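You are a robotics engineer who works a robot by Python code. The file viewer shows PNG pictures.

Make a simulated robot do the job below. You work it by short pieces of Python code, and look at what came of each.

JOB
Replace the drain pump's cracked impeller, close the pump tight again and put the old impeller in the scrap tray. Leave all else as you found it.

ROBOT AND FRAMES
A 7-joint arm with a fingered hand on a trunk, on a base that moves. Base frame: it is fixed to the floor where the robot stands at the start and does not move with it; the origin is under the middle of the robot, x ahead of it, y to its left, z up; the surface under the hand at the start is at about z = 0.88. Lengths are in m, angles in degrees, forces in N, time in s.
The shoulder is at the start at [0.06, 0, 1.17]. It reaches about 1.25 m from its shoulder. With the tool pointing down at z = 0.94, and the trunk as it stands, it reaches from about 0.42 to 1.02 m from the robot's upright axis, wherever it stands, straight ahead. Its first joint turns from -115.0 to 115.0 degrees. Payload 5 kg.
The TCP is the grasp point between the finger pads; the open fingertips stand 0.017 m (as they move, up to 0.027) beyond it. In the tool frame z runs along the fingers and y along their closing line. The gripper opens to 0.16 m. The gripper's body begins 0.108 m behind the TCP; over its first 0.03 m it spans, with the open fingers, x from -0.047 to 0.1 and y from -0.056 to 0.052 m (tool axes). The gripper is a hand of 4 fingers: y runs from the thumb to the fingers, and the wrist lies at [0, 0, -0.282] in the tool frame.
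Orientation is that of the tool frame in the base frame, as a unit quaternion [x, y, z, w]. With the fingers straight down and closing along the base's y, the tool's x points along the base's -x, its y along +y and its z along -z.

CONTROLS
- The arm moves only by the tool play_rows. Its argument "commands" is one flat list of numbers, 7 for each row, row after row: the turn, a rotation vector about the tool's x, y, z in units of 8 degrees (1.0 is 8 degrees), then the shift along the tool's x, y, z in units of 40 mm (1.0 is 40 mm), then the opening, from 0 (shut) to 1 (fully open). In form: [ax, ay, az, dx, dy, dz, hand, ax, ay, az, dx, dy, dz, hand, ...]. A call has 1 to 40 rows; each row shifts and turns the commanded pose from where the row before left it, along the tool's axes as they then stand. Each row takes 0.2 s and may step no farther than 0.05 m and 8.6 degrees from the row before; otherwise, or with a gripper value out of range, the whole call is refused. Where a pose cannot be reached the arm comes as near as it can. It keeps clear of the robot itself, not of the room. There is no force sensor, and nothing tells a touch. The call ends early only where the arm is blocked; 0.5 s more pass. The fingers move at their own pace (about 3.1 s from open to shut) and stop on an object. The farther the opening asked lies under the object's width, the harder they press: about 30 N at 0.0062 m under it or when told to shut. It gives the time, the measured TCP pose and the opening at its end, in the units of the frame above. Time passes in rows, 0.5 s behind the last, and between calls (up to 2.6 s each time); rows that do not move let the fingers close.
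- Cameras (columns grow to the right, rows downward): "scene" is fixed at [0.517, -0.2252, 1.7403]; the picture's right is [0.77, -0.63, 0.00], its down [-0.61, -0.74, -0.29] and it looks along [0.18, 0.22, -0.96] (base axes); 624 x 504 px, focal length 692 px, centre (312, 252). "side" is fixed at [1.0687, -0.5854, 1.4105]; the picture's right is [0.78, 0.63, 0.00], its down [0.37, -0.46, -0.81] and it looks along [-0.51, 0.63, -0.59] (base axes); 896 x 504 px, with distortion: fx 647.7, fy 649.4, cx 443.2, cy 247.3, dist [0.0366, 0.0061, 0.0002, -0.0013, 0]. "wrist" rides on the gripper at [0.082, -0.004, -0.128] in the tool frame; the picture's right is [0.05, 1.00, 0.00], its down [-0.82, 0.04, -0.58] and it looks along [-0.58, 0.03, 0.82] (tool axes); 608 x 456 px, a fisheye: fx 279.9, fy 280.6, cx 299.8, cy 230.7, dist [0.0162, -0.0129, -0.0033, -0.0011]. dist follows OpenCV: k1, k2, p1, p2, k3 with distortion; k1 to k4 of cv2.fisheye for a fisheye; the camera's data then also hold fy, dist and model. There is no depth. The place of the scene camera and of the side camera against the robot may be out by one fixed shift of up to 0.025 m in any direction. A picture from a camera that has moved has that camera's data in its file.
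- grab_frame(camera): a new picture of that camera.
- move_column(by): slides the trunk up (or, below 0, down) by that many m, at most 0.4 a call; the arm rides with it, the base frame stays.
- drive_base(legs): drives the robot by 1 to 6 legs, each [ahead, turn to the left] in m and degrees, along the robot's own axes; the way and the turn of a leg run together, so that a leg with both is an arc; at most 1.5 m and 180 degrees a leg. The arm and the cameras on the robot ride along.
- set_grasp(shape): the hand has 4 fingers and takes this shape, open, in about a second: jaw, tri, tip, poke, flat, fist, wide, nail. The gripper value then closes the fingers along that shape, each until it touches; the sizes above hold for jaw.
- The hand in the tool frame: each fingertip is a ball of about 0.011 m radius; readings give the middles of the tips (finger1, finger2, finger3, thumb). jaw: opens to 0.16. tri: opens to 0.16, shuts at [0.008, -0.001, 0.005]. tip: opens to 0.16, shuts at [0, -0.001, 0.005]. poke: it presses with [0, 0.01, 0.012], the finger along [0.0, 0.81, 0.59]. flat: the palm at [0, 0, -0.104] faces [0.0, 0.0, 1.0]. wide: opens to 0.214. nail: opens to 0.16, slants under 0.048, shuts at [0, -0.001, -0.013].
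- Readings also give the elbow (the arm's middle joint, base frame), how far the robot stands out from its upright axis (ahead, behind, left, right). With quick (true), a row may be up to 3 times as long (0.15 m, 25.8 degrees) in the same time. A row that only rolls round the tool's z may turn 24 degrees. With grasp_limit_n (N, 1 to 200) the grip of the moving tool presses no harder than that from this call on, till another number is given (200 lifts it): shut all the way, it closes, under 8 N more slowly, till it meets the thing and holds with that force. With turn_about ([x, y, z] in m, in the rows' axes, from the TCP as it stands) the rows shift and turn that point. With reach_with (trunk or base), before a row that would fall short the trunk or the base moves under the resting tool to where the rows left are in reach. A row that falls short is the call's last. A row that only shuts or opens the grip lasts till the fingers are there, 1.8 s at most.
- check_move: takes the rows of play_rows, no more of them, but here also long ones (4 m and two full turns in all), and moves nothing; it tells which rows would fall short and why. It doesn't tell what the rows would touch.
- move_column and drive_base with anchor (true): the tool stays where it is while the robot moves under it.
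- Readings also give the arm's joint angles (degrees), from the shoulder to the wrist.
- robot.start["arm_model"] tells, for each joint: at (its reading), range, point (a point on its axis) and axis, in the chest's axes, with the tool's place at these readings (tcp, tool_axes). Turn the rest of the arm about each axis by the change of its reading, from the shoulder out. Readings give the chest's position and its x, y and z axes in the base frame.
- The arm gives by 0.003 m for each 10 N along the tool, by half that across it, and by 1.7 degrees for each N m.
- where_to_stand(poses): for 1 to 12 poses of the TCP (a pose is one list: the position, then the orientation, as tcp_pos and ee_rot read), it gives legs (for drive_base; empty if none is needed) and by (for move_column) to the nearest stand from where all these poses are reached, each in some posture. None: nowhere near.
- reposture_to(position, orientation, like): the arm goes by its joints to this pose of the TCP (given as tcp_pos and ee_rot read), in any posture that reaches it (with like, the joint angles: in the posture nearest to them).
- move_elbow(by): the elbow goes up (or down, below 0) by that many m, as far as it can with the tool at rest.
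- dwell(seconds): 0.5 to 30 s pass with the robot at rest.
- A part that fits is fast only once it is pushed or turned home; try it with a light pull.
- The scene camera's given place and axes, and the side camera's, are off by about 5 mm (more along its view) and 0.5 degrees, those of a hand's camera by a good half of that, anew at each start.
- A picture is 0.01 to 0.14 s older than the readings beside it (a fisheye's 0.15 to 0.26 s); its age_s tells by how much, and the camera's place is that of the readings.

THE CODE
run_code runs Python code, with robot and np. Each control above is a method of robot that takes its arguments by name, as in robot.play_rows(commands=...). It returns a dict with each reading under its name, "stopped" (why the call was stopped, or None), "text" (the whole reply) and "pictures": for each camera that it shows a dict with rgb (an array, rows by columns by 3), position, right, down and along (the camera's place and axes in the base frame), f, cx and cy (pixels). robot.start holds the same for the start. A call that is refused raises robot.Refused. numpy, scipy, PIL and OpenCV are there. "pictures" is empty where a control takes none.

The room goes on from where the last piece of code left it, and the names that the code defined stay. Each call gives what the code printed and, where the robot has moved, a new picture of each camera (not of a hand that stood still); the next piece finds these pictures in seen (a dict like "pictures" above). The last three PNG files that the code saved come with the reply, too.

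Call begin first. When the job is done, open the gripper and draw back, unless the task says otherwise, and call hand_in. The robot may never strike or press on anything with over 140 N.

Request:
begin()

```text
The code runs in /workdir/runs/start0.
time_s: 0.0
tcp_pos: [0.7246, 0.1351, 1.0827]
ee_rot: [0.0, 1.0, 0.0, 0.0]
width: 0.16
shape: jaw
fingertips: [[0.0299, 0.0897, 0.0072], [0.0006, 0.0895, 0.0068], [-0.0299, 0.0903, 0.0073], [0.0, -0.0917, 0.0041]]
joint angles: [12.1, 31.6, 32.5, 96.3, -19.4, 57.8, -63.0]
elbow: [0.3532, -0.0366, 1.5766]
trunk travel left (down, up): [-0.525, 0.465]
robot x, y, heading: [0.0021, -0.0035, 0.2]
stands out: [0.789, 0.31, 0.35, 0.35]
chest position: [0.0003, -0.0006, 1.1695]
chest axes: [[1.0, 0.0, -0.0001], [0.0, 1.0, -0.0001], [0.0001, 0.0001, 1.0]]
at 0 s; pictures: scene, wrist, side
```

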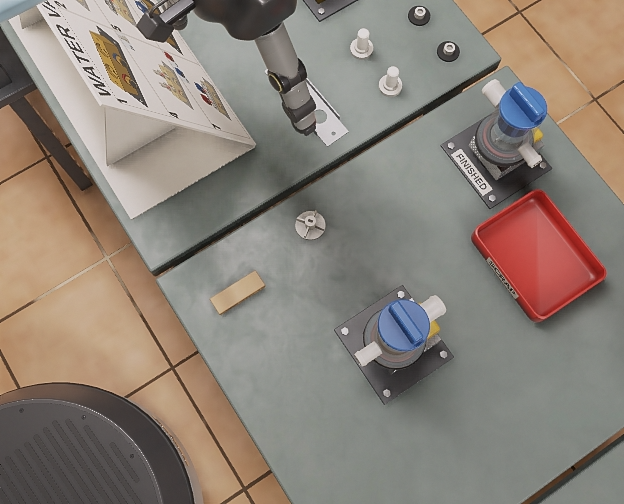

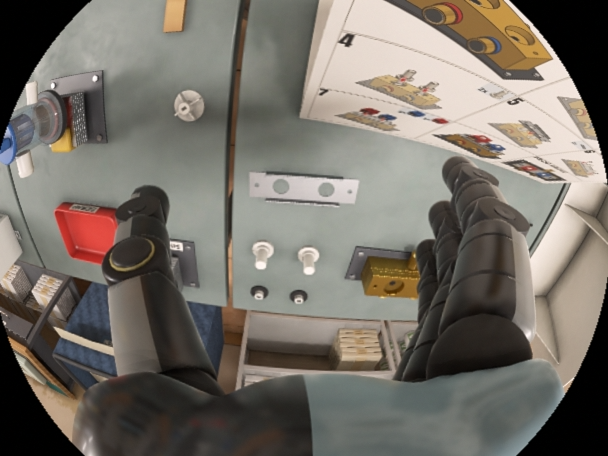

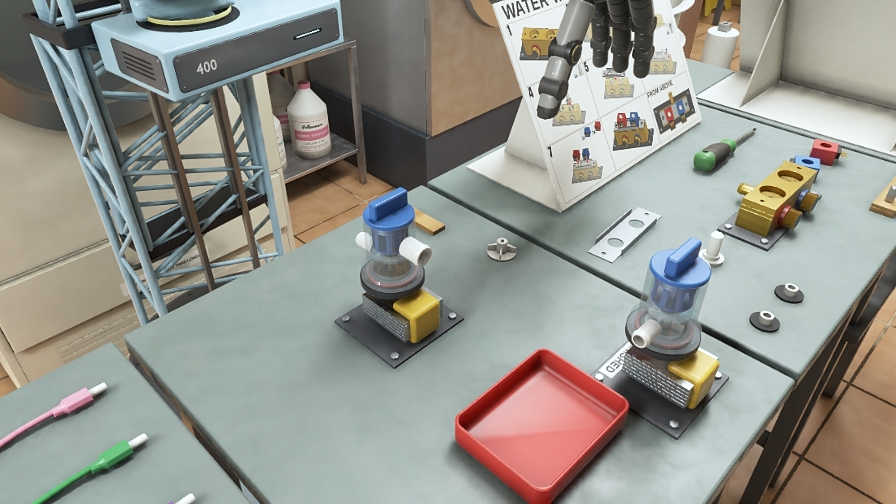

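```python
import cv2, numpy as np
from PIL import Image
print(robot.start.keys())
for k,v in robot.start.items():
    if k not in('pictures','text'): print(k,v)
P=robot.start['pictures']
for c in P:
    print(c,{k:v for k,v in P[c].items() if k!='rgb'})
def crop(img,x0,y0,x1,y1,s,name):
    im=Image.fromarray(np.asarray(img).astype(np.uint8)[y0:y1,x0:x1]).resize((int((x1-x0)*s),int((y1-y0)*s)),Image.LANCZOS); im.save(name)
crop(P['side']['rgb'],320,170,540,380,4.5,'a.png')
crop(P['side']['rgb'],570,220,760,450,4.5,'b.png')
crop(P['scene']['rgb'],280,60,624,420,3,'c.png')
```

```text
dict_keys(['stopped', 'text', 'time_s', 'tcp_pos', 'ee_rot', 'width', 'shape', 'fingertips', 'joint angles', 'elbow', 'trunk travel left (down, up)', 'robot x, y, heading', 'stands out', 'chest position', 'chest axes', 'pictures', 'arm_model'])
stopped None
time_s 0.0
tcp_pos [0.7246, 0.1351, 1.0827]
ee_rot [0.0, 1.0, 0.0, 0.0]
width 0.16
shape jaw
fingertips [[0.0299, 0.0897, 0.0072], [0.0006, 0.0895, 0.0068], [-0.0299, 0.0903, 0.0073], [0.0, -0.0917, 0.0041]]
joint angles [12.1, 31.6, 32.5, 96.3, -19.4, 57.8, -63.0]
elbow [0.3532, -0.0366, 1.5766]
trunk travel left (down, up) [-0.525, 0.465]
robot x, y, heading [0.0021, -0.0035, 0.2]
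stands out [0.789, 0.31, 0.35, 0.35]
chest position [0.0003, -0.0006, 1.1695]
chest axes [[1.0, 0.0, -0.0001], [0.0, 1.0, -0.0001], [0.0001, 0.0001, 1.0]]
arm_model {'at': [12.13, 31.59, 32.47, 96.33, -19.43, 57.77, -63.03], 'range': [[-112.0, 112.0], [-18.0, 155.0], [-147.0, 147.0], [2.0, 147.0], [-164.0, 164.0], [-115.0, 115.0], [-172.0, 172.0]], 'point': [[0.0599, -0.0001, -0.0999], [0.0599, -0.0001, 0.0001], [0.1366, -0.0166, 0.1277], [0.3508, -0.0389, 0.4062], [0.4878, 0.0147, 0.3621], [0.7241, 0.1349, 0.195], [0.7241, 0.1349, 0.125]], 'axis': [[0.0001, 0.0001, -1.0], [0.2101, 0.9777, 0.0001], [0.5121, -0.1101, 0.8518], [-0.2698, 0.9209, 0.2813], [0.754, 0.3837, -0.5331], [-0.4537, 0.8912, -0.0003], [0.0003, -0.0001, -1.0]], 'slides': [False, False, False, False, False, False, False], 'tcp': [0.7242, 0.1349, -0.0867], 'tool_axes': [[-1.0, -0.0001, -0.0003], [-0.0001, 1.0, -0.0001], [0.0003, -0.0001, -1.0]]}
scene {'position': array([ 0.517 , -0.2252,  1.7403]), 'right': array([ 0.7728, -0.6347,  0.    ]), 'down': array([-0.6074, -0.7395, -0.2901]), 'along': array([ 0.1841,  0.2242, -0.957 ]), 'f': 692.4, 'cx': 312.0, 'cy': 252.0, 'age_s': 0.1}
wrist {'position': array([0.6424, 0.1309, 1.2112]), 'right': array([-0.0515,  0.9987, -0.0013]), 'down': array([0.8155, 0.0428, 0.5772]), 'along': array([ 0.5764,  0.0286, -0.8166]), 'f': 279.9, 'cx': 299.8, 'cy': 230.7, 'fy': 280.6, 'dist': array([ 0.0162, -0.0129, -0.0033, -0.0011]), 'model': 'fisheye', 'age_s': 0.179}
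side {'position': array([ 1.0687, -0.5854,  1.4105]), 'right': array([0.7763, 0.6303, 0.    ]), 'down': array([ 0.3713, -0.4574, -0.808 ]), 'along': array([-0.5093,  0.6273, -0.5891]), 'f': 647.7, 'cx': 443.2, 'cy': 247.3, 'fy': 649.4, 'dist': array([ 0.0366,  0.0061,  0.0002, -0.0013,  0.    ]), 'model': 'radial', 'age_s': 0.089}
at 0 s; pictures: a.png, b.png, c.png
```

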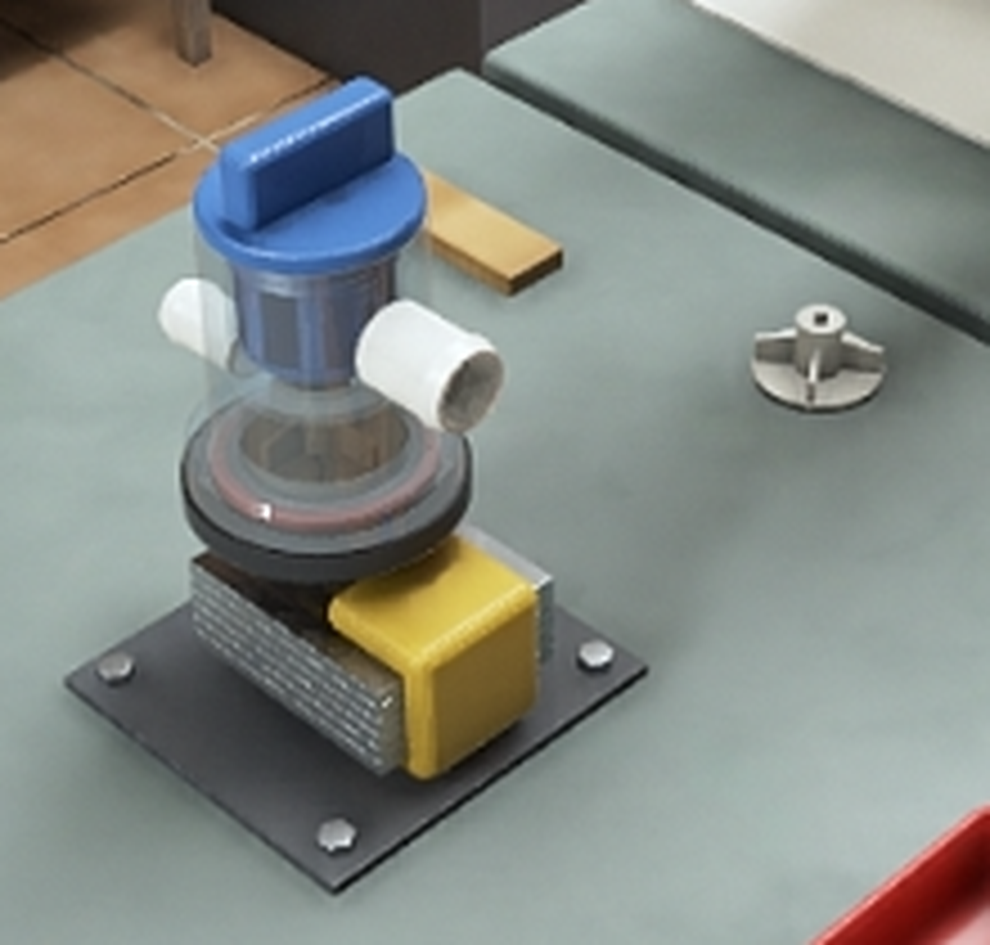

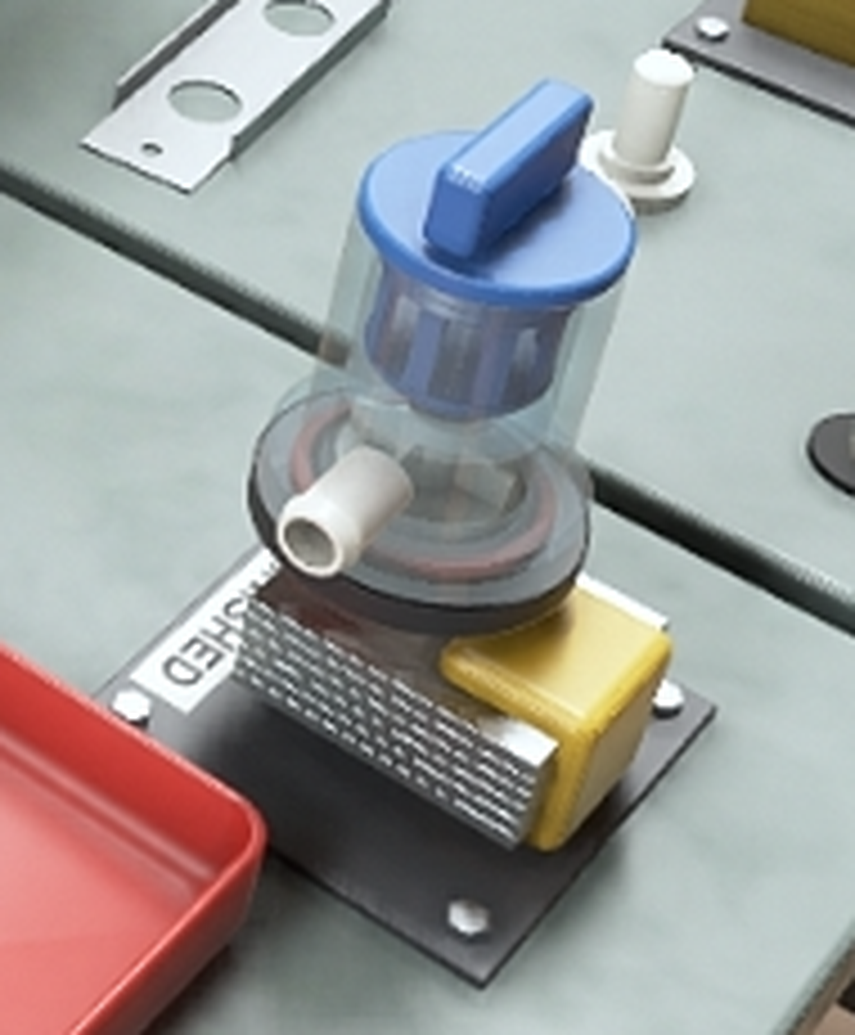

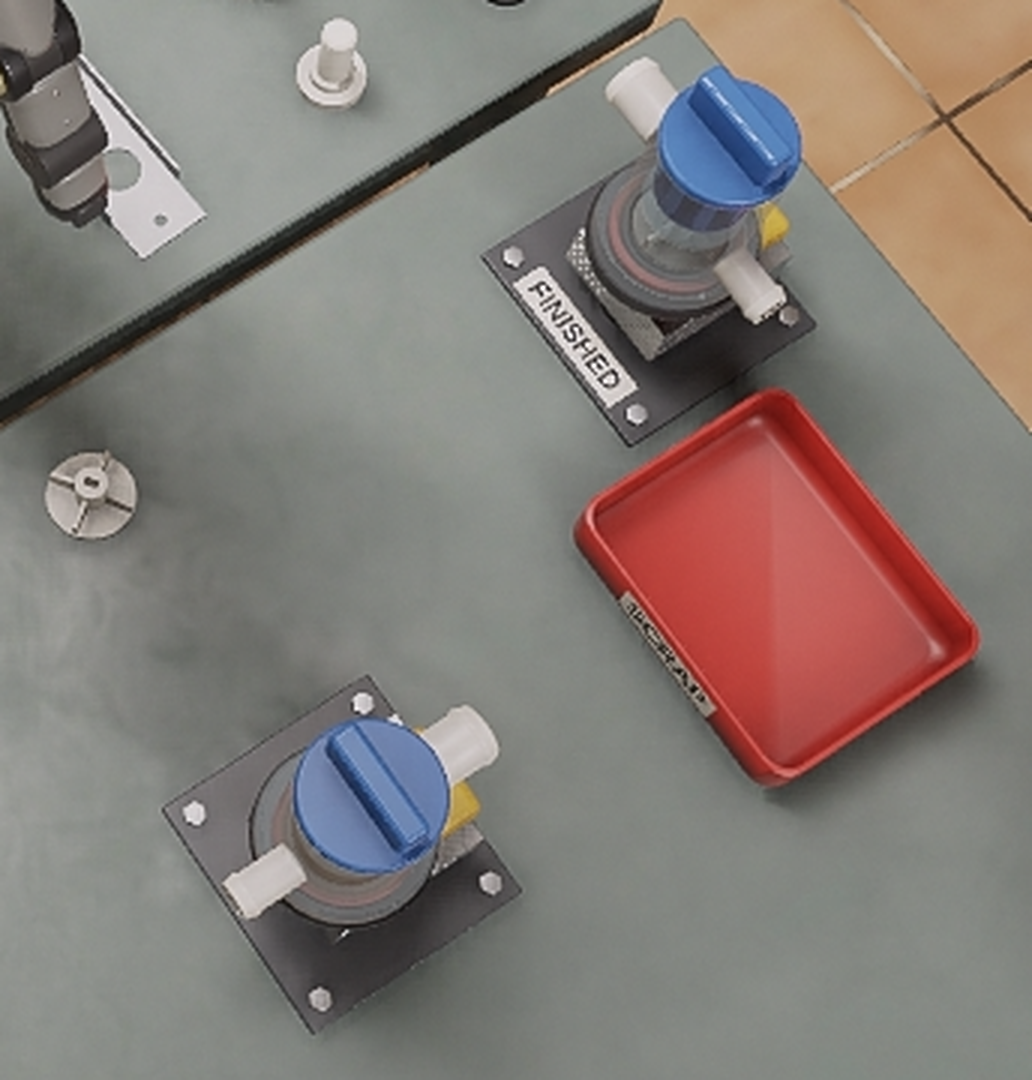

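```python
from scipy.spatial.transform import Rotation as Rot
from scipy.optimize import least_squares
def cam_R(c): return np.array([c['right'],c['down'],c['along']])
def ray(c,u,v):
    fx=c['f'];fy=c.get('fy',fx)
    K=np.array([[fx,0,c['cx']],[0,fy,c['cy']],[0,0,1.]])
    p=np.array([[[u,v]]],float)
    if c.get('model')=='fisheye':
        xd=(u-c['cx'])/fx; yd=(v-c['cy'])/fy; td=np.hypot(xd,yd); k=c['dist']; t=td
        for _ in range(20):
            f=t*(1+k[0]*t**2+k[1]*t**4+k[2]*t**6+k[3]*t**8)-td
            df=1+3*k[0]*t**2+5*k[1]*t**4+7*k[2]*t**6+9*k[3]*t**8
            t-=f/df
        d=np.array([np.sin(t)*xd/max(td,1e-9),np.sin(t)*yd/max(td,1e-9),np.cos(t)])
    elif 'dist' in c:
        q=cv2.undistortPoints(p,K,np.array(c['dist']))[0,0]; d=np.array([q[0],q[1],1])
    else: d=np.array([(u-c['cx'])/fx,(v-c['cy'])/fy,1])
    d=cam_R(c).T@d
    return np.array(c['position']),d/np.linalg.norm(d)
def proj(c,X):
    X=np.atleast_2d(X); p=(X-np.array(c['position']))@cam_R(c).T
    fx=c['f'];fy=c.get('fy',fx)
    if c.get('model')=='fisheye':
        r=np.hypot(p[:,0],p[:,1]); t=np.arctan2(r,p[:,2]);k=c['dist']
        td=t*(1+k[0]*t**2+k[1]*t**4+k[2]*t**6+k[3]*t**8)
        x=td*p[:,0]/np.maximum(r,1e-9); y=td*p[:,1]/np.maximum(r,1e-9)
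    else:
        x=p[:,0]/p[:,2]; y=p[:,1]/p[:,2]
        if 'dist' in c:
            k1,k2,p1,p2,k3=c['dist']; r2=x*x+y*y; g=1+k1*r2+k2*r2**2+k3*r2**3
            x,y=x*g+2*p1*x*y+p2*(r2+2*x*x), y*g+p1*(r2+2*y*y)+2*p2*x*y
    return np.stack([fx*x+c['cx'],fy*y+c['cy']],1)
def onz(c,u,v,z):
    o,d=ray(c,u,v); return o+d*(z-o[2])/d[2]
def tri(*obs):
    A=np.zeros((3,3));b=np.zeros(3);L=[]
    for c,u,v in obs:
        o,d=ray(c,u,v);M=np.eye(3)-np.outer(d,d);A+=M;b+=M@o;L.append((o,M))
    X=np.linalg.solve(A,b)
    return X,[round(float(np.linalg.norm(M@(X-o))),4) for o,M in L]
np.set_printoptions(precision=4,suppress=True)
S,D,W=P['scene'],P['side'],P['wrist']
def sc(x,y): return (S,280+x/3-.33,60+y/3-.33)
def sa(x,y): return (D,320+x/4.5-.39,170+y/4.5-.39)
def sb(x,y): return (D,570+x/4.5-.39,220+y/4.5-.39)
print('imp top',tri(sc(91,482),sa(821,318)), tri(sc(91,482),sa(821,318),(W,186,107)))
print('bolt',tri(sc(320,998),sa(115,665)),tri(sc(489,882),sa(336,833)),tri(sc(362,702),sa(595,653)))
print('corner',tri(sc(314,1033),sa(66,682)),tri(sc(521,890),sa(336,888)),tri(sc(369,676),sa(648,668)))
print('handle ends',tri(sc(418,838),sa(238,153)),tri(sc(345,733),sa(375,85)))
print('cap centre',tri(sc(371,795),sa(310,205)))
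print('inlet end',tri(sc(484,728),sa(472,392)))
print('flange',tri(sc(345,835),sa(326,470)))
print('tray',[onz(*sc(x,y),0.905) for x,y in [(775,388),(578,520),(775,785),(982,640)]])
print('wood',onz(S,238,292,0.885))
```

```text
imp top (array([ 0.6969, -0.0019,  0.9218]), [0.0027, 0.0027]) (array([0.6953, 0.0044, 0.9142]), [0.0056, 0.0047, 0.0044])
bolt (array([ 0.6332, -0.2228,  0.9067]), [0.0033, 0.0033]) (array([ 0.7163, -0.2308,  0.9059]), [0.0027, 0.0027]) (array([ 0.7256, -0.1429,  0.9072]), [0.0027, 0.0027])
corner (array([ 0.6233, -0.2314,  0.9012]), [0.0031, 0.0031]) (array([ 0.7253, -0.2412,  0.9015]), [0.0025, 0.0025]) (array([ 0.7366, -0.1356,  0.903 ]), [0.0022, 0.0022])
handle ends (array([ 0.6703, -0.2039,  1.0657]), [0.0016, 0.0016]) (array([ 0.6746, -0.1628,  1.0659]), [0.0021, 0.0021])
cap centre (array([ 0.6723, -0.1829,  1.0425]), [0.0027, 0.0027])
inlet end (array([ 0.7252, -0.1885,  1.0172]), [0.0025, 0.0025])
flange (array([ 0.6723, -0.183 ,  0.9649]), [0.0025, 0.0025])
tray [array([ 0.9583, -0.1495,  0.905 ]), array([ 0.8512, -0.1394,  0.905 ]), array([ 0.8351, -0.2735,  0.905 ]), array([ 0.9451, -0.2846,  0.905 ])]
wood [ 0.5753 -0.0062  0.885 ]
at 0 s; pictures: none, as the robot has not moved
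```

```python
st={'r':robot.start,'hand':1.0}
LOG=[]
def upd(r):
    st['r']=r
    if r.get('stopped'): print('STOPPED:',r['stopped'])
    return r
def pose():
    r=st['r']; return np.array(r['tcp_pos']),Rot.from_quat(r['ee_rot'])
def show():
    r=st['r']; p,R=pose()
    print('t',r['time_s'],'tcp',p,'yaw/tilt',yawtilt(R),'w',r['width'],r['shape'],'J',r['joint angles'])
R0=Rot.from_quat([0,1,0,0])
def Rd(yaw=0,pitch=0,roll=0):
    # tool down, yawed about base z; pitch about tool y; roll about tool x
    return Rot.from_euler('z',yaw,degrees=True)*R0*Rot.from_euler('y',pitch,degrees=True)*Rot.from_euler('x',roll,degrees=True)
def yawtilt(R):
    z=R.apply([0,0,1]); y=R.apply([0,1,0])
    return np.round([np.degrees(np.arctan2(-y[0],y[1])),np.degrees(z[0]),np.degrees(z[1])],2)
def mkrows(p0,Ra,p1,Rb,hand,step=0.03,astep=7.0,n=None):
    rv=(Ra.inv()*Rb).as_rotvec()
    if n is None: n=max(1,int(np.ceil(max(np.linalg.norm(p1-p0)/step,np.degrees(np.linalg.norm(rv))/astep))))
    rows=[];R=Ra
    for i in range(n):
        d=R.inv().apply((p1-p0)/n)
        rows.append(list(np.degrees(rv/n)/8)+list(d/0.04)+[hand])
        R=R*Rot.from_rotvec(rv/n)
    return rows
def play(rows,**kw):
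    r=None
    for i in range(0,len(rows),40):
        r=upd(robot.play_rows(commands=[float(x) for row in rows[i:i+40] for x in row],**kw))
        if r.get('stopped'): break
    return r
def goto(p,R=None,hand=None,step=0.03,astep=7.0,**kw):
    p0,Ra=pose()
    if hand is None: hand=st['hand']
    st['hand']=hand
    if R is None: R=Ra
    return play(mkrows(p0,Ra,np.array(p,float),R,hand,step,astep),**kw)
def chk(p,R):
    p0,Ra=pose()
    rows=mkrows(p0,Ra,np.array(p,float),R,st['hand'],0.04,8)
    return robot.check_move(commands=[float(x) for row in rows for x in row])['text']
def grab(c): 
    return robot.grab_frame(camera=c)['pictures'][c]
r=goto([0.7246,0.1351,1.15],Rd(0)); show()
r=goto([0.70,-0.05,1.15],Rd(0)); show()
print(r['text'])
V={}
V['w1']=grab('wrist');V['s1']=grab('scene');V['d1']=grab('side');V['r1']=st['r']
```

```text
t 1.1 tcp [0.7234 0.1342 1.1516] yaw/tilt [-0.    0.11  0.  ] w 0.16 jaw J [13.2, 28.0, 33.8, 92.7, -16.9, 64.3, -65.2]
t 3.0 tcp [ 0.7    -0.0484  1.149 ] yaw/tilt [-0.    0.    0.11] w 0.16 jaw J [28.8, 23.7, 31.6, 98.5, -13.7, 61.7, -82.9]
time_s: 3.0
tcp_pos: [0.7, -0.0484, 1.149]
ee_rot: [0.0, 1.0, 0.001, 0.0]
width: 0.16
shape: jaw
fingertips: [[0.0303, 0.09, 0.0053], [0.0004, 0.0895, 0.006], [-0.0306, 0.09, 0.0062], [0.0, -0.0917, 0.0041]]
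joint angles: [28.8, 23.7, 31.6, 98.5, -13.7, 61.7, -82.9]
elbow: [0.2778, -0.0893, 1.6105]
joints allow a turn about the tool's z of: [320.0, -130.0]
trunk travel left (down, up): [-0.525, 0.465]
robot x, y, heading: [0.0021, -0.0035, 0.2]
stands out: [0.754, 0.31, 0.35, 0.35]
chest position: [0.0004, -0.0005, 1.1695]
chest axes: [[1.0, 0.0001, -0.0001], [-0.0001, 1.0, -0.0002], [0.0001, 0.0002, 1.0]]
at 3 s; pictures: scene, wrist, side
```

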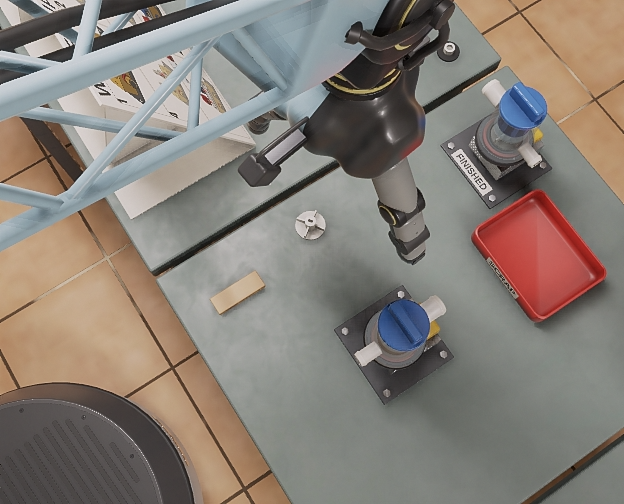

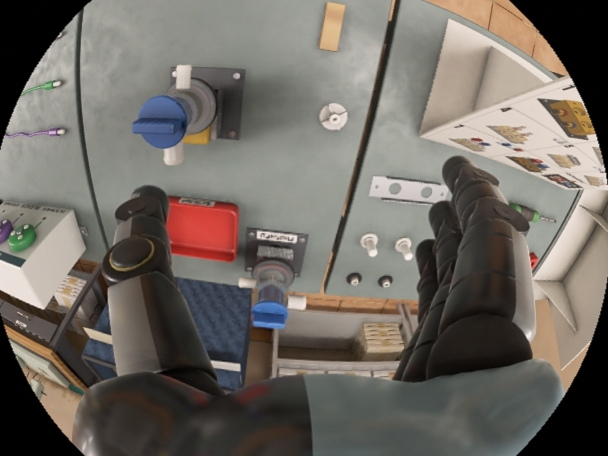

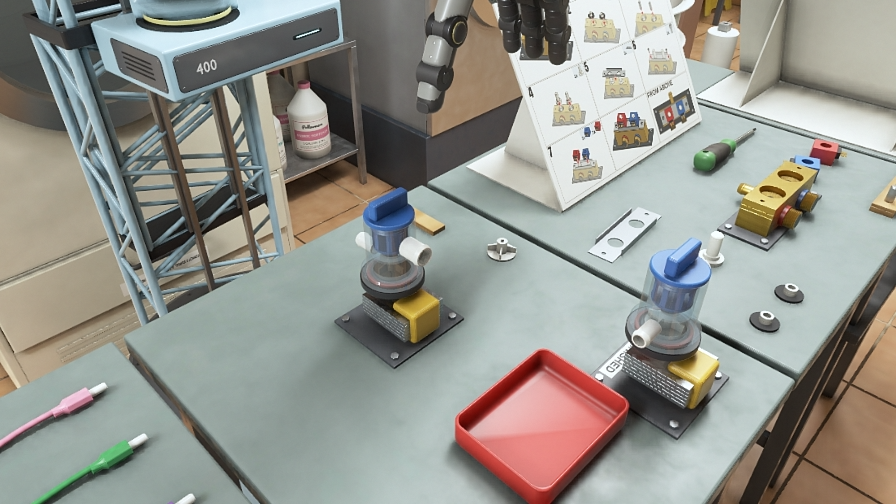

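```python
upd(robot.dwell(seconds=0.5)); show()
def snap(k):
    V['w'+k]=grab('wrist');V['s'+k]=grab('scene');V['d'+k]=grab('side');V['r'+k]=st['r']
snap('1')
goto([0.67,-0.18,1.15],Rd(0)); show(); upd(robot.dwell(seconds=0.5)); show(); snap('2')
goto([0.66,-0.18,1.08],Rd(0)); show(); upd(robot.dwell(seconds=0.5)); show(); snap('3')
crop(V['w3']['rgb'],200,80,420,300,4.5,'a.png')
crop(V['w2']['rgb'],200,20,420,340,3.5,'b.png')
```

```text
t 3.5 tcp [ 0.7001 -0.0483  1.1491] yaw/tilt [-0.  0.  0.] w 0.16 jaw J [28.7, 23.7, 31.5, 98.5, -13.8, 61.7, -82.7]
t 5.0 tcp [ 0.6706 -0.1814  1.151 ] yaw/tilt [-0.  0.  0.] w 0.16 jaw J [40.4, 22.9, 30.7, 99.0, -13.0, 61.6, -95.4]
t 5.5 tcp [ 0.6705 -0.1817  1.151 ] yaw/tilt [-0.  0.  0.] w 0.16 jaw J [40.3, 22.9, 30.6, 99.0, -13.1, 61.6, -95.4]
t 6.5 tcp [ 0.6604 -0.1795  1.0776] yaw/tilt [-0.   -0.11  0.  ] w 0.16 jaw J [39.4, 25.8, 29.0, 104.9, -15.3, 53.2, -93.5]
t 7.0 tcp [ 0.6602 -0.1794  1.0776] yaw/tilt [-0.  0.  0.] w 0.16 jaw J [39.5, 25.8, 29.0, 105.0, -15.3, 53.1, -93.6]
at 7 s; pictures: scene, wrist, side, a.png, b.png
```

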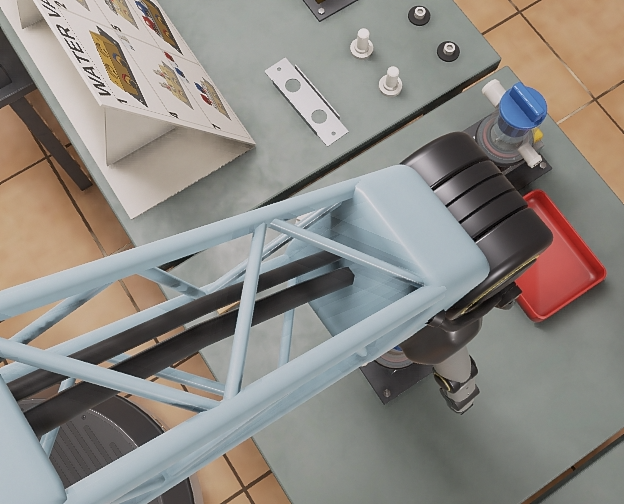

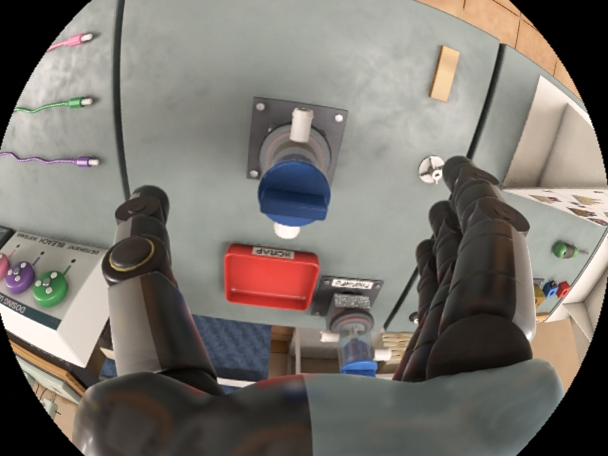

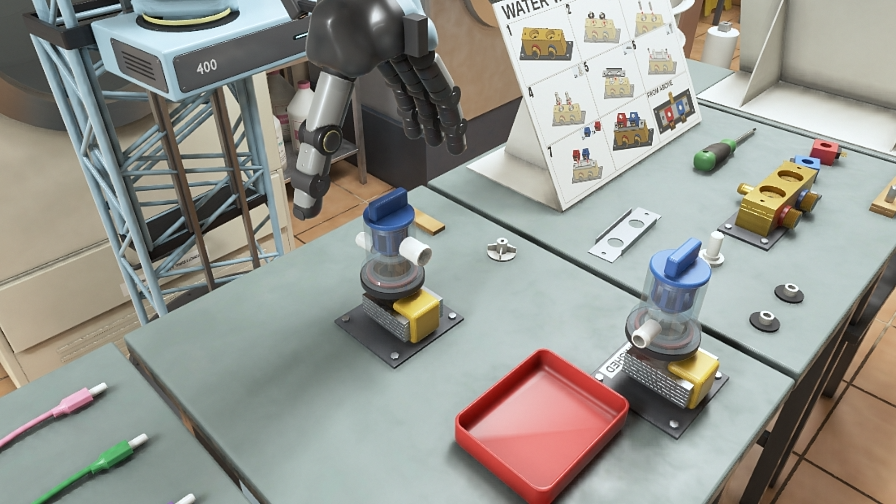

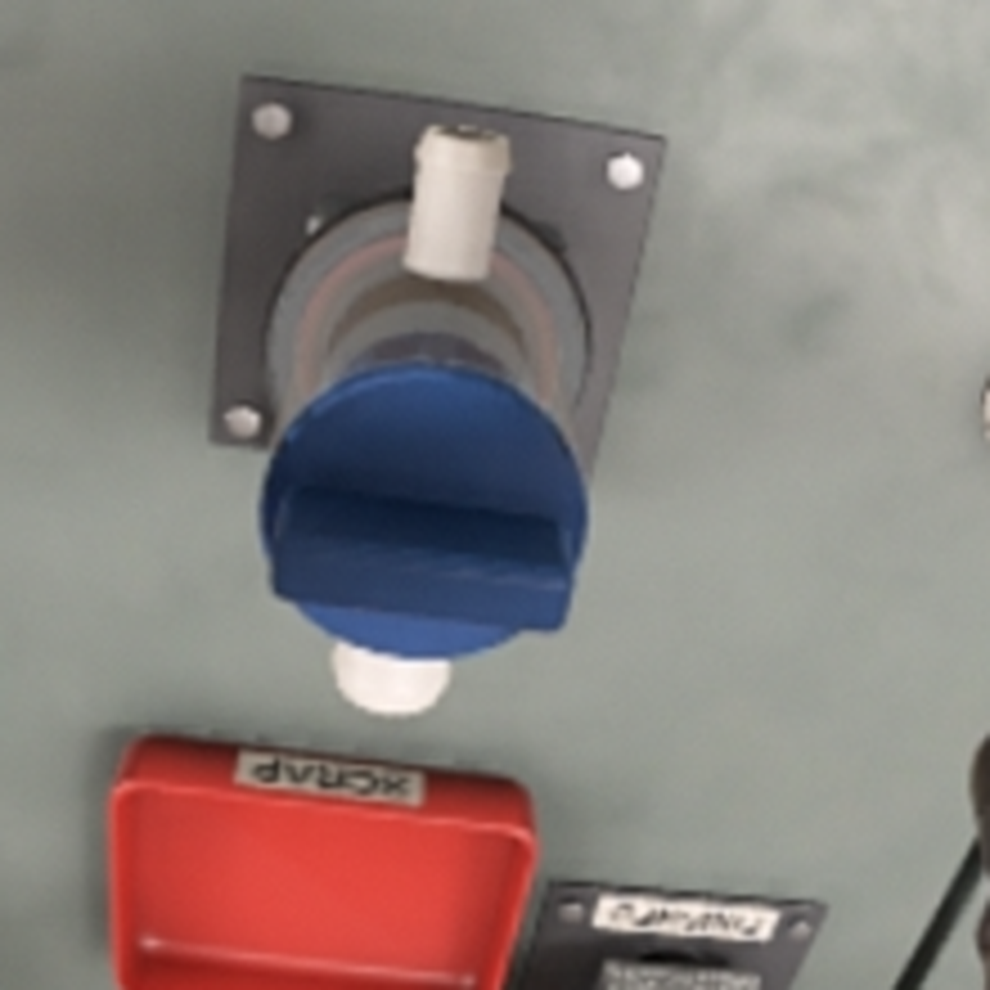

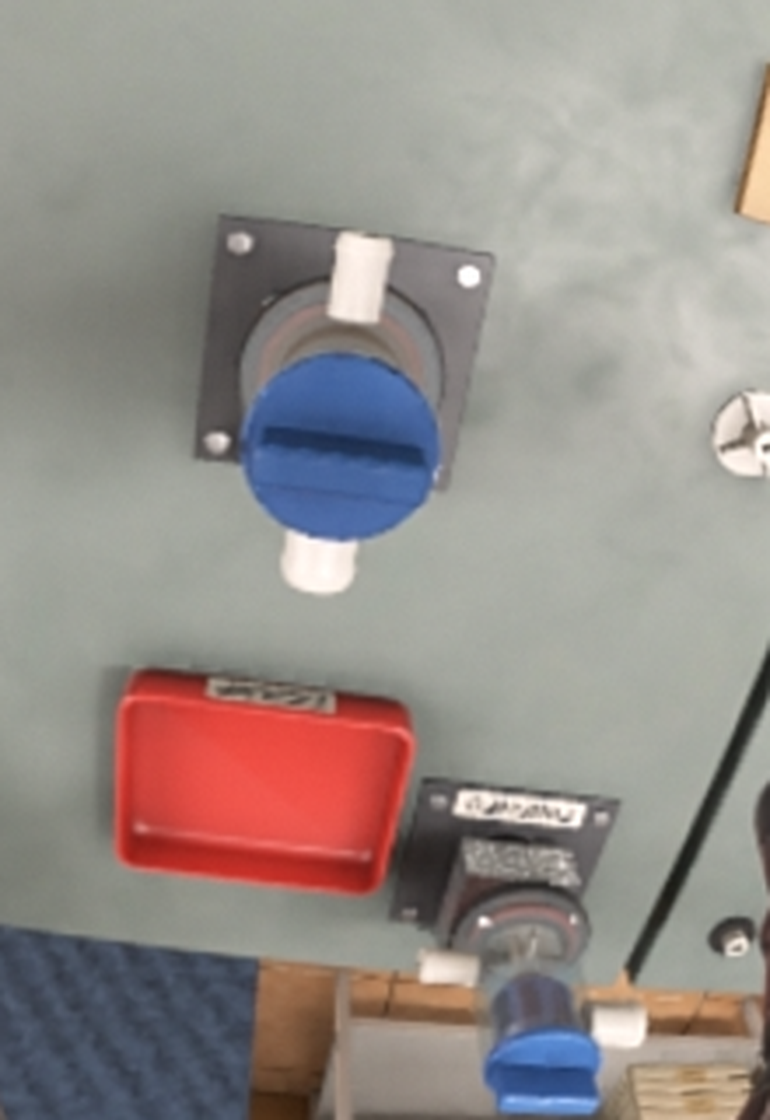

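```python
# track the commanded pose ourselves
st['cp']=np.array([0.6606,-0.1791,1.0783])+np.array([-0.0007,-0.0003,0.0006]); st['cR']=Rd(0)
def goto(p=None,R=None,hand=None,step=0.03,astep=7.0,n=None,**kw):
    p0,Ra=st['cp'],st['cR']
    if hand is None: hand=st['hand']
    st['hand']=hand
    if R is None: R=Ra
    if p is None: p=p0
    p=np.array(p,float)
    r=play(mkrows(p0,Ra,p,R,hand,step,astep,n),**kw)
    st['cp'],st['cR']=p,R
    if r.get('stopped'):
        print(r['text']); st['cp'],st['cR']=pose()
    return r
def show():
    r=st['r']; p,R=pose()
    print('t',r['time_s'],'tcp',p,'err mm',np.round((p-st['cp'])*1000,1),'yaw/tilt',yawtilt(R),'rerr',np.round(np.degrees((R*st['cR'].inv()).as_rotvec()),2),'w',r['width'],r['shape'],'J',r['joint angles'])
def chk(p,R):
    rows=mkrows(st['cp'],st['cR'],np.array(p,float),R,st['hand'],0.1,20)
    return robot.check_move(commands=[float(x) for row in rows for x in row])['text']
def rest(s=0.5): return upd(robot.dwell(seconds=s))
goto([0.675,-0.18,1.10],Rd(0)); show()
goto([0.675,-0.21,1.10],Rd(80)); rest(); show(); snap('4')
goto([0.675,-0.18,1.10],Rd(0)); show()
goto([0.675,-0.15,1.10],Rd(-90)); rest(); show(); snap('5')
goto([0.705,-0.18,1.10],Rd(-175)); rest(); show(); snap('6')
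for k,n in zip('456','abc'): crop(V['w'+k]['rgb'],0,0,608,456,2,n+'.png')
```

```text
t 7.5 tcp [ 0.6759 -0.1794  1.0992] err mm [ 0.9  0.6 -0.8] yaw/tilt [-0.   -0.11  0.  ] rerr [0.   0.11 0.  ] w 0.16 jaw J [38.8, 26.0, 29.3, 101.6, -14.9, 56.4, -93.6]
t 10.9 tcp [ 0.6751 -0.2088  1.0997] err mm [ 0.1  1.2 -0.3] yaw/tilt [80.18 -0.1  -0.24] rerr [-0.24  0.1   0.18] w 0.16 jaw J [52.9, 31.4, 46.3, 100.1, -26.1, 59.8, -167.4]
t 13.6 tcp [ 0.6757 -0.1795  1.1002] err mm [0.7 0.5 0.2] yaw/tilt [-0.23  0.    0.  ] rerr [ 0.    0.   -0.23] w 0.16 jaw J [38.0, 25.8, 28.2, 101.4, -14.2, 56.3, -94.1]
t 17.2 tcp [ 0.6769 -0.1485  1.1009] err mm [1.9 1.5 0.9] yaw/tilt [-90.     0.24  -0.08] rerr [-0.08 -0.24 -0.  ] w 0.16 jaw J [21.6, 22.9, 10.1, 102.7, -4.8, 54.7, -9.7]
t 20.7 tcp [ 0.7058 -0.1789  1.1008] err mm [0.8 1.1 0.8] yaw/tilt [-174.61   -0.12    0.11] rerr [0.11 0.12 0.39] w 0.16 jaw J [10.0, 26.7, -7.4, 96.6, 4.1, 57.1, 65.9]
at 21 s; pictures: scene, wrist, side, a.png, b.png, c.png
```

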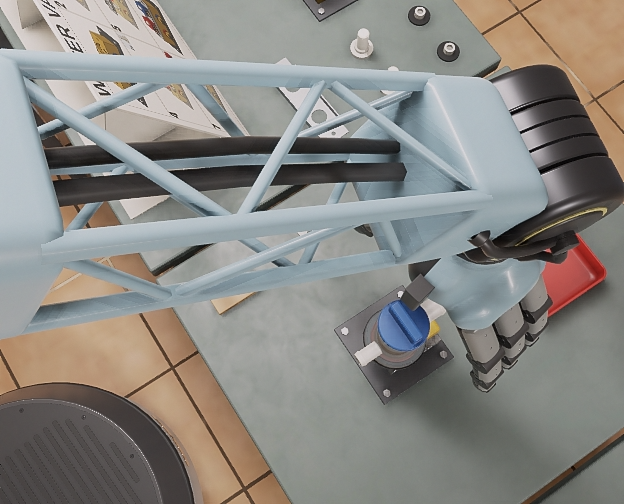

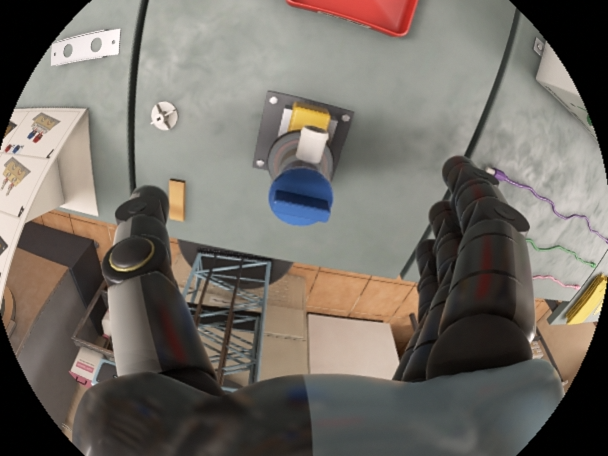

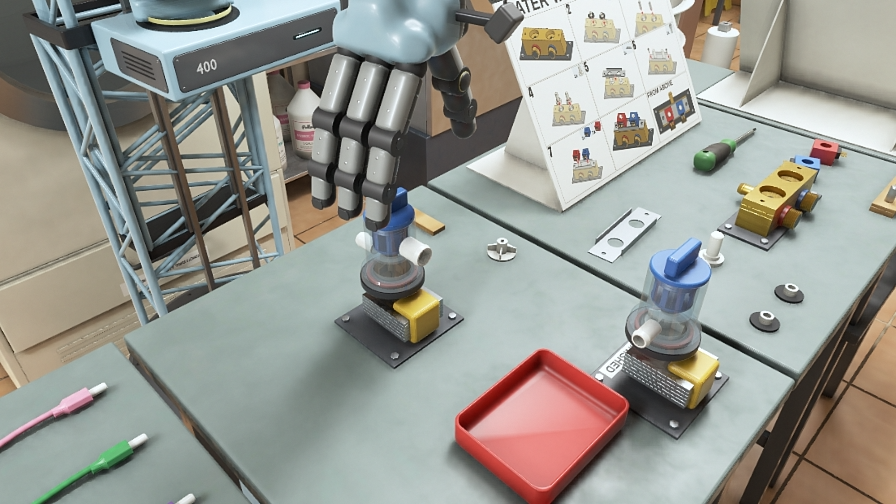

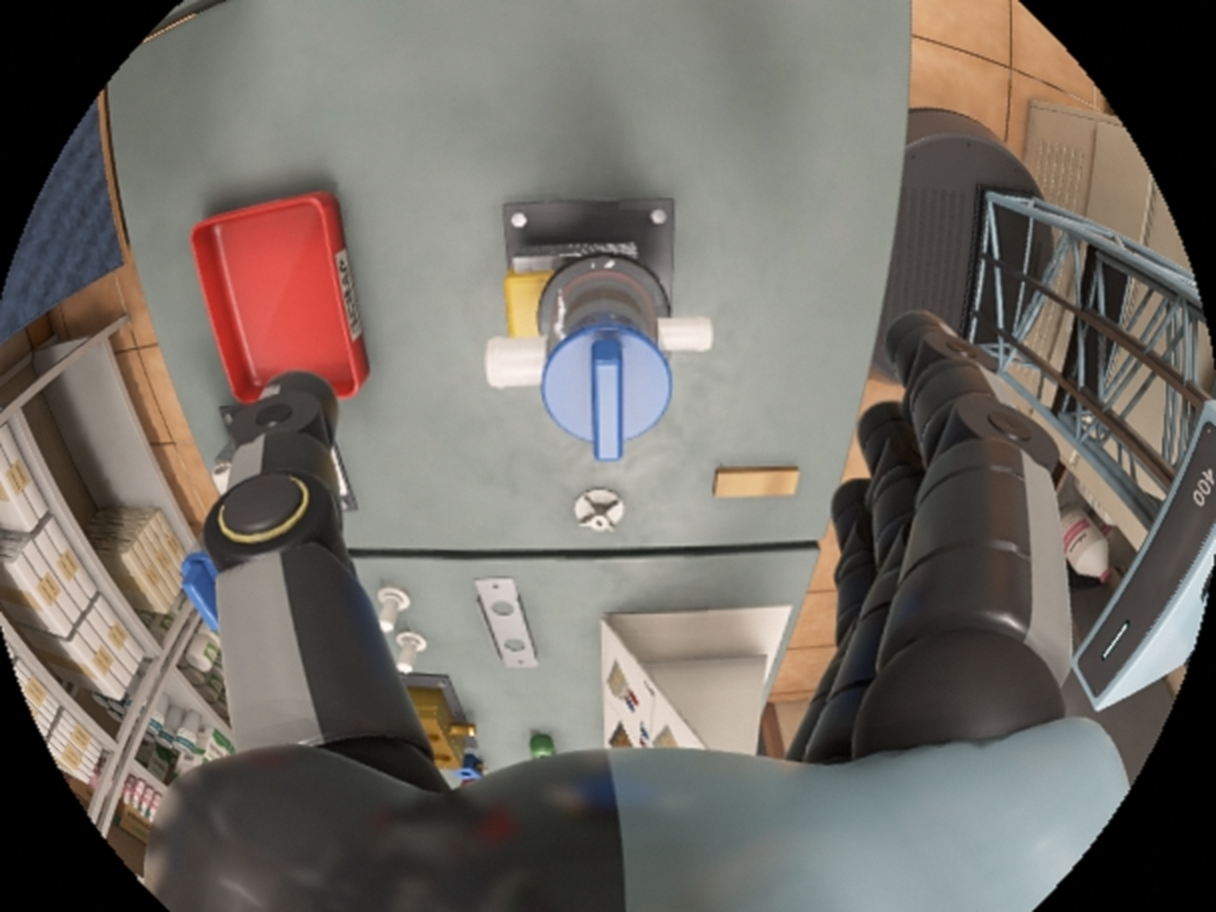

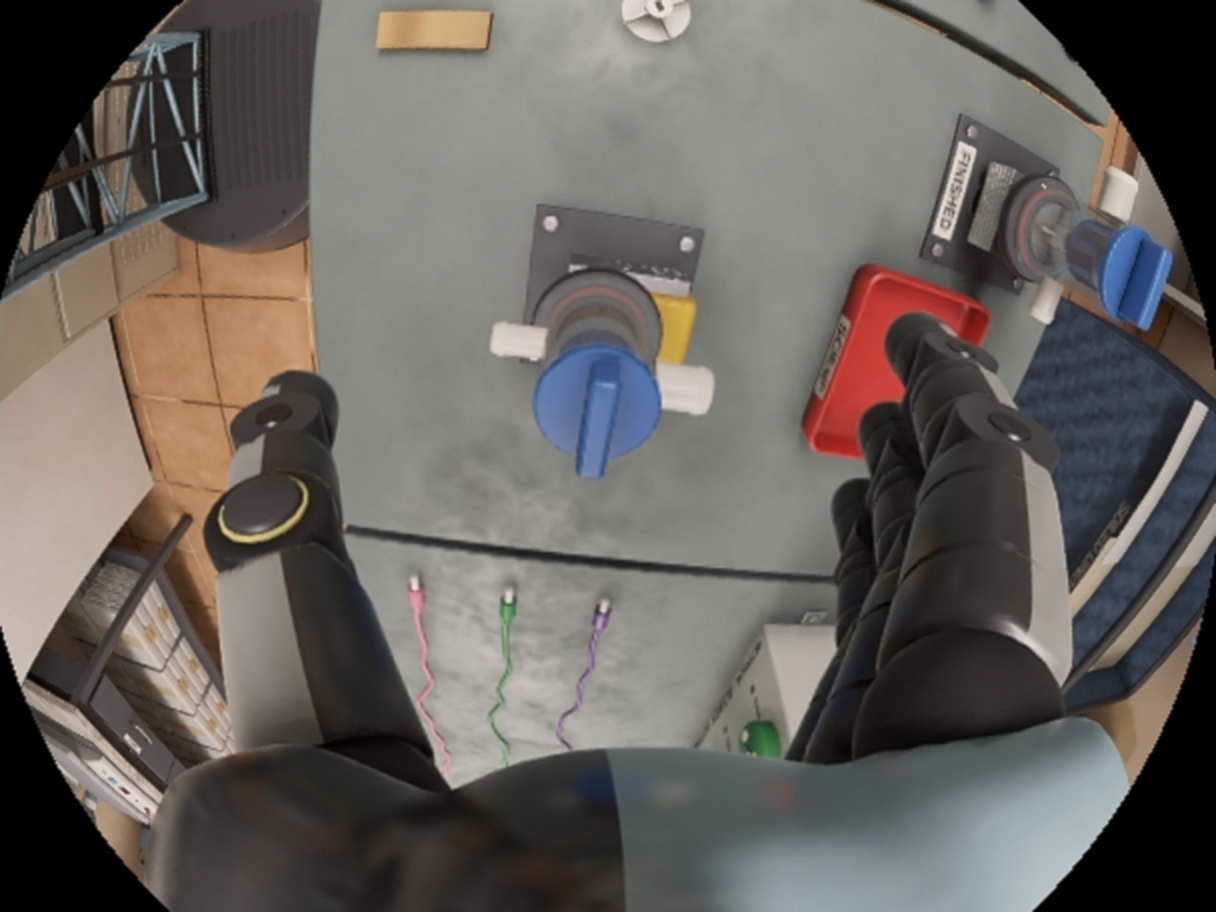

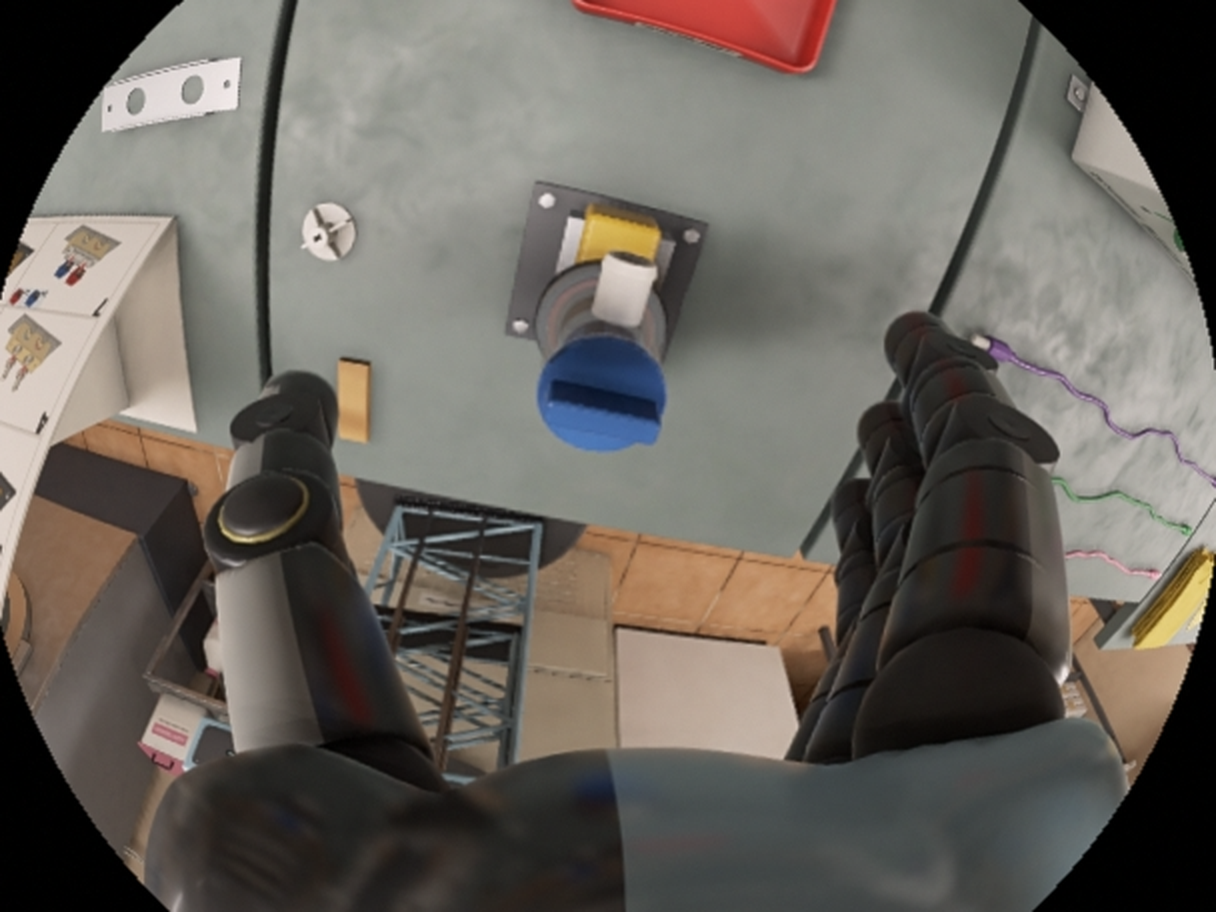

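```python
V['w0'],V['s0'],V['d0'],V['r0']=W,S,D,robot.start
def e(x,y,s,x0=0,y0=0): return (x0+(x+.5)/s-.5,y0+(y+.5)/s-.5)
O={ 'w3':{'B1':e(271,119,4.5,200,80),'B4':e(625,170,4.5,200,80),'B2':e(241,420,4.5,200,80),'C1':e(243,74,4.5,200,80),'C4':e(667,137,4.5,200,80),'C2':e(209,442,4.5,200,80),'F1':e(571,911,4.5,200,80),'F4':e(802,928,4.5,200,80)},
 'w2':{'B1':e(239,242,3.5,200,20),'B4':e(468,275,3.5,200,20),'B2':e(217,440,3.5,200,20),'C1':e(220,213,3.5,200,20),'C4':e(495,254,3.5,200,20),'C2':e(194,460,3.5,200,20),'F1':e(439,801,3.5,200,20),'F4':e(601,818,3.5,200,20),'F2':e(409,913,3.5,200,20)},
 'w4':{'B2':e(518,219,2),'B1':e(658,216,2),'C2':e(503,202,2),'C1':e(675,199,2),'H1':e(502,608,2),'H2':e(514,645,2)},
 'w5':{'B4':e(551,222,2),'B3':e(687,243,2),'C4':e(537,204,2),'C3':e(704,230,2),'F4':e(972,132,2),'F1':e(937,250,2)},
 'w6':{'B3':e(546,200,2),'B2':e(691,236,2),'B4':e(520,326,2),'C3':e(536,180,2),'C2':e(708,224,2),'C4':e(504,335,2),'H1':e(192,90,2),'H2':e(136,101,2)},
 'w1':{'B4':(236.5,75.5),'B3':(231.5,133.5),'F4':(301,239.5),'F1':(251.5,235),'H1':(395,188),'H2':(426,190)},
 'w0':{'B4':(95,78),'B3':(98,136),'H1':(281,186),'H2':(326,189)},
 's0':{'B1':e(320,998,3,280,60),'B2':e(489,882,3,280,60),'B3':e(362,702,3,280,60),'B4':e(194,812,3,280,60),'C1':e(314,1033,3,280,60),'C2':e(521,890,3,280,60),'C3':e(369,676,3,280,60),'C4':e(163,809,3,280,60),'F4':e(513,257,3,280,60),'F1':e(636,412,3,280,60),'F2':e(788,316,3,280,60),'H1':(319,116),'H2':(292,85)},
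 'd0':{'B1':e(115,665,4.5,320,170),'B2':e(336,833,4.5,320,170),'B3':e(595,653,4.5,320,170),'C1':e(65,681,4.5,320,170),'C2':e(336,886,4.5,320,170),'C3':e(648,667,4.5,320,170),'F1':e(130,705,4.5,570,220),'F2':e(467,916,4.5,570,220),'H1':e(205,101,4.5,570,220),'H2':e(299,16,4.5,570,220)}}
Rw0=Rot.from_quat(V['r0']['ee_rot'])
def toolcam(c,r):
    R=Rot.from_quat(r['ee_rot']); return R.inv().apply(np.array(c['position'])-r['tcp_pos']), cam_R(c)@R.as_matrix()
for k in '0123456': print(k,*toolcam(V['w'+k],V['r'+k])[:1],toolcam(V['w'+k],V['r'+k])[1][2])
def adj(c,par,local=True):
    c=dict(c); M=cam_R(c)
    c['position']=np.array(c['position'])+M.T@par[:3]
    M2=Rot.from_rotvec(par[3:6]).as_matrix()@M
    c['right'],c['down'],c['along']=M2
    return c
def bundle(O,verbose=True):
    names=sorted({n for o in O.values() for n in o}); views=list(O)
    wv=[v for v in views if v[0]=='w']
    X0=np.array([tri(*[(V[v],*O[v][n]) for v in views if n in O[v]])[0] for n in names])
    def unpack(x):
        cal={'w':x[:6],'s':x[6:12],'d':x[12:18]}; X=x[18:18+3*len(names)].reshape(-1,3); pv=x[18+3*len(names):].reshape(-1,6)
        return cal,X,pv
    def res(x):
        cal,X,pv=unpack(x); out=[]
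        for v in views:
            c=adj(V[v],cal[v[0]])
            if v[0]=='w': c=adj(c,pv[wv.index(v)])
            ns=list(O[v]); out+=list(((proj(c,X[[names.index(n) for n in ns]])-np.array([O[v][n] for n in ns]))/0.4).ravel())
        out+=list(cal['w'][:3]/0.003)+list(cal['w'][3:]/0.006)
        for k in 'sd': out+=list(cal[k][:3]/0.02)+list(cal[k][3:]/0.01)
        out+=list((cam_R(S).T@cal['s'][:3]-cam_R(D).T@cal['d'][:3])/0.008)
        out+=list((pv[:,:3]/0.0005).ravel())+list((pv[:,3:]/0.002).ravel())
        for g in 'BC':
            z=np.array([X[i,2] for i,n in enumerate(names) if n[0]==g or (g=='B' and n[0]=='F')]); out+=list((z-z.mean())/0.0003)
        return np.array(out)
    s=least_squares(res,np.r_[np.zeros(18),X0.ravel(),np.zeros(6*len(wv))],x_scale=0.001,loss='soft_l1',f_scale=2)
    cal,X,pv=unpack(s.x)
    if verbose:
        print('cost',s.cost,len(s.fun)); print(cal); 
        for n,x in zip(names,X): print(n,x)
        print(pv)
    return cal,dict(zip(names,X))
CAL,PT=bundle(O)
```

```text
0 [ 0.0822 -0.0042 -0.1285] [-0.5764  0.0286  0.8166]
1 [ 0.0817 -0.006  -0.1274] [-0.5772  0.0288  0.816 ]
2 [ 0.0812 -0.0037 -0.1281] [-0.5762  0.0292  0.8168]
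3 [ 0.0835 -0.0036 -0.1285] [-0.5776  0.0292  0.8158]
4 [ 0.0825 -0.0018 -0.1284] [-0.5778  0.029   0.8156]
5 [ 0.0817 -0.0047 -0.1279] [-0.5757  0.028   0.817 ]
6 [ 0.0808 -0.0042 -0.1276] [-0.5761  0.0302  0.8169]
cost 45.027471724010425 214
{'w': array([-0.0026,  0.0018,  0.0006, -0.0001, -0.0066, -0.0058]), 's': array([ 0.0012, -0.0011,  0.0075,  0.0093,  0.    ,  0.005 ]), 'd': array([ 0.0022,  0.0126,  0.0067,  0.0057, -0.003 , -0.0031])}
B1 [ 0.636  -0.2247  0.8871]
B2 [ 0.7198 -0.2333  0.8871]
B3 [ 0.7288 -0.1439  0.887 ]
B4 [ 0.6452 -0.1352  0.8869]
C1 [ 0.6251 -0.2332  0.8824]
C2 [ 0.7287 -0.2436  0.8828]
C3 [ 0.7398 -0.1359  0.8825]
C4 [ 0.6361 -0.125   0.8827]
F1 [ 0.9061 -0.1221  0.887 ]
F2 [ 0.99   -0.1307  0.8868]
F4 [ 0.9144 -0.0336  0.887 ]
H1 [0.8073 0.1137 0.8808]
H2 [0.8089 0.1735 0.8802]
[[-0.      0.      0.0001  0.0007  0.0001 -0.    ]
 [ 0.0001  0.     -0.0002  0.001  -0.0007 -0.0012]
 [-0.0004  0.      0.0002 -0.0005  0.0007  0.0026]
 [-0.0003  0.0001  0.      0.0007  0.0014  0.0012]
 [ 0.0003  0.     -0.0001 -0.0009  0.0003 -0.0023]
 [ 0.0004 -0.0001 -0.0002 -0.0011 -0.0033 -0.0042]
 [-0.0002  0.      0.0002  0.      0.0001  0.0025]]
at 21 s; pictures: none, as the robot has not moved
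```

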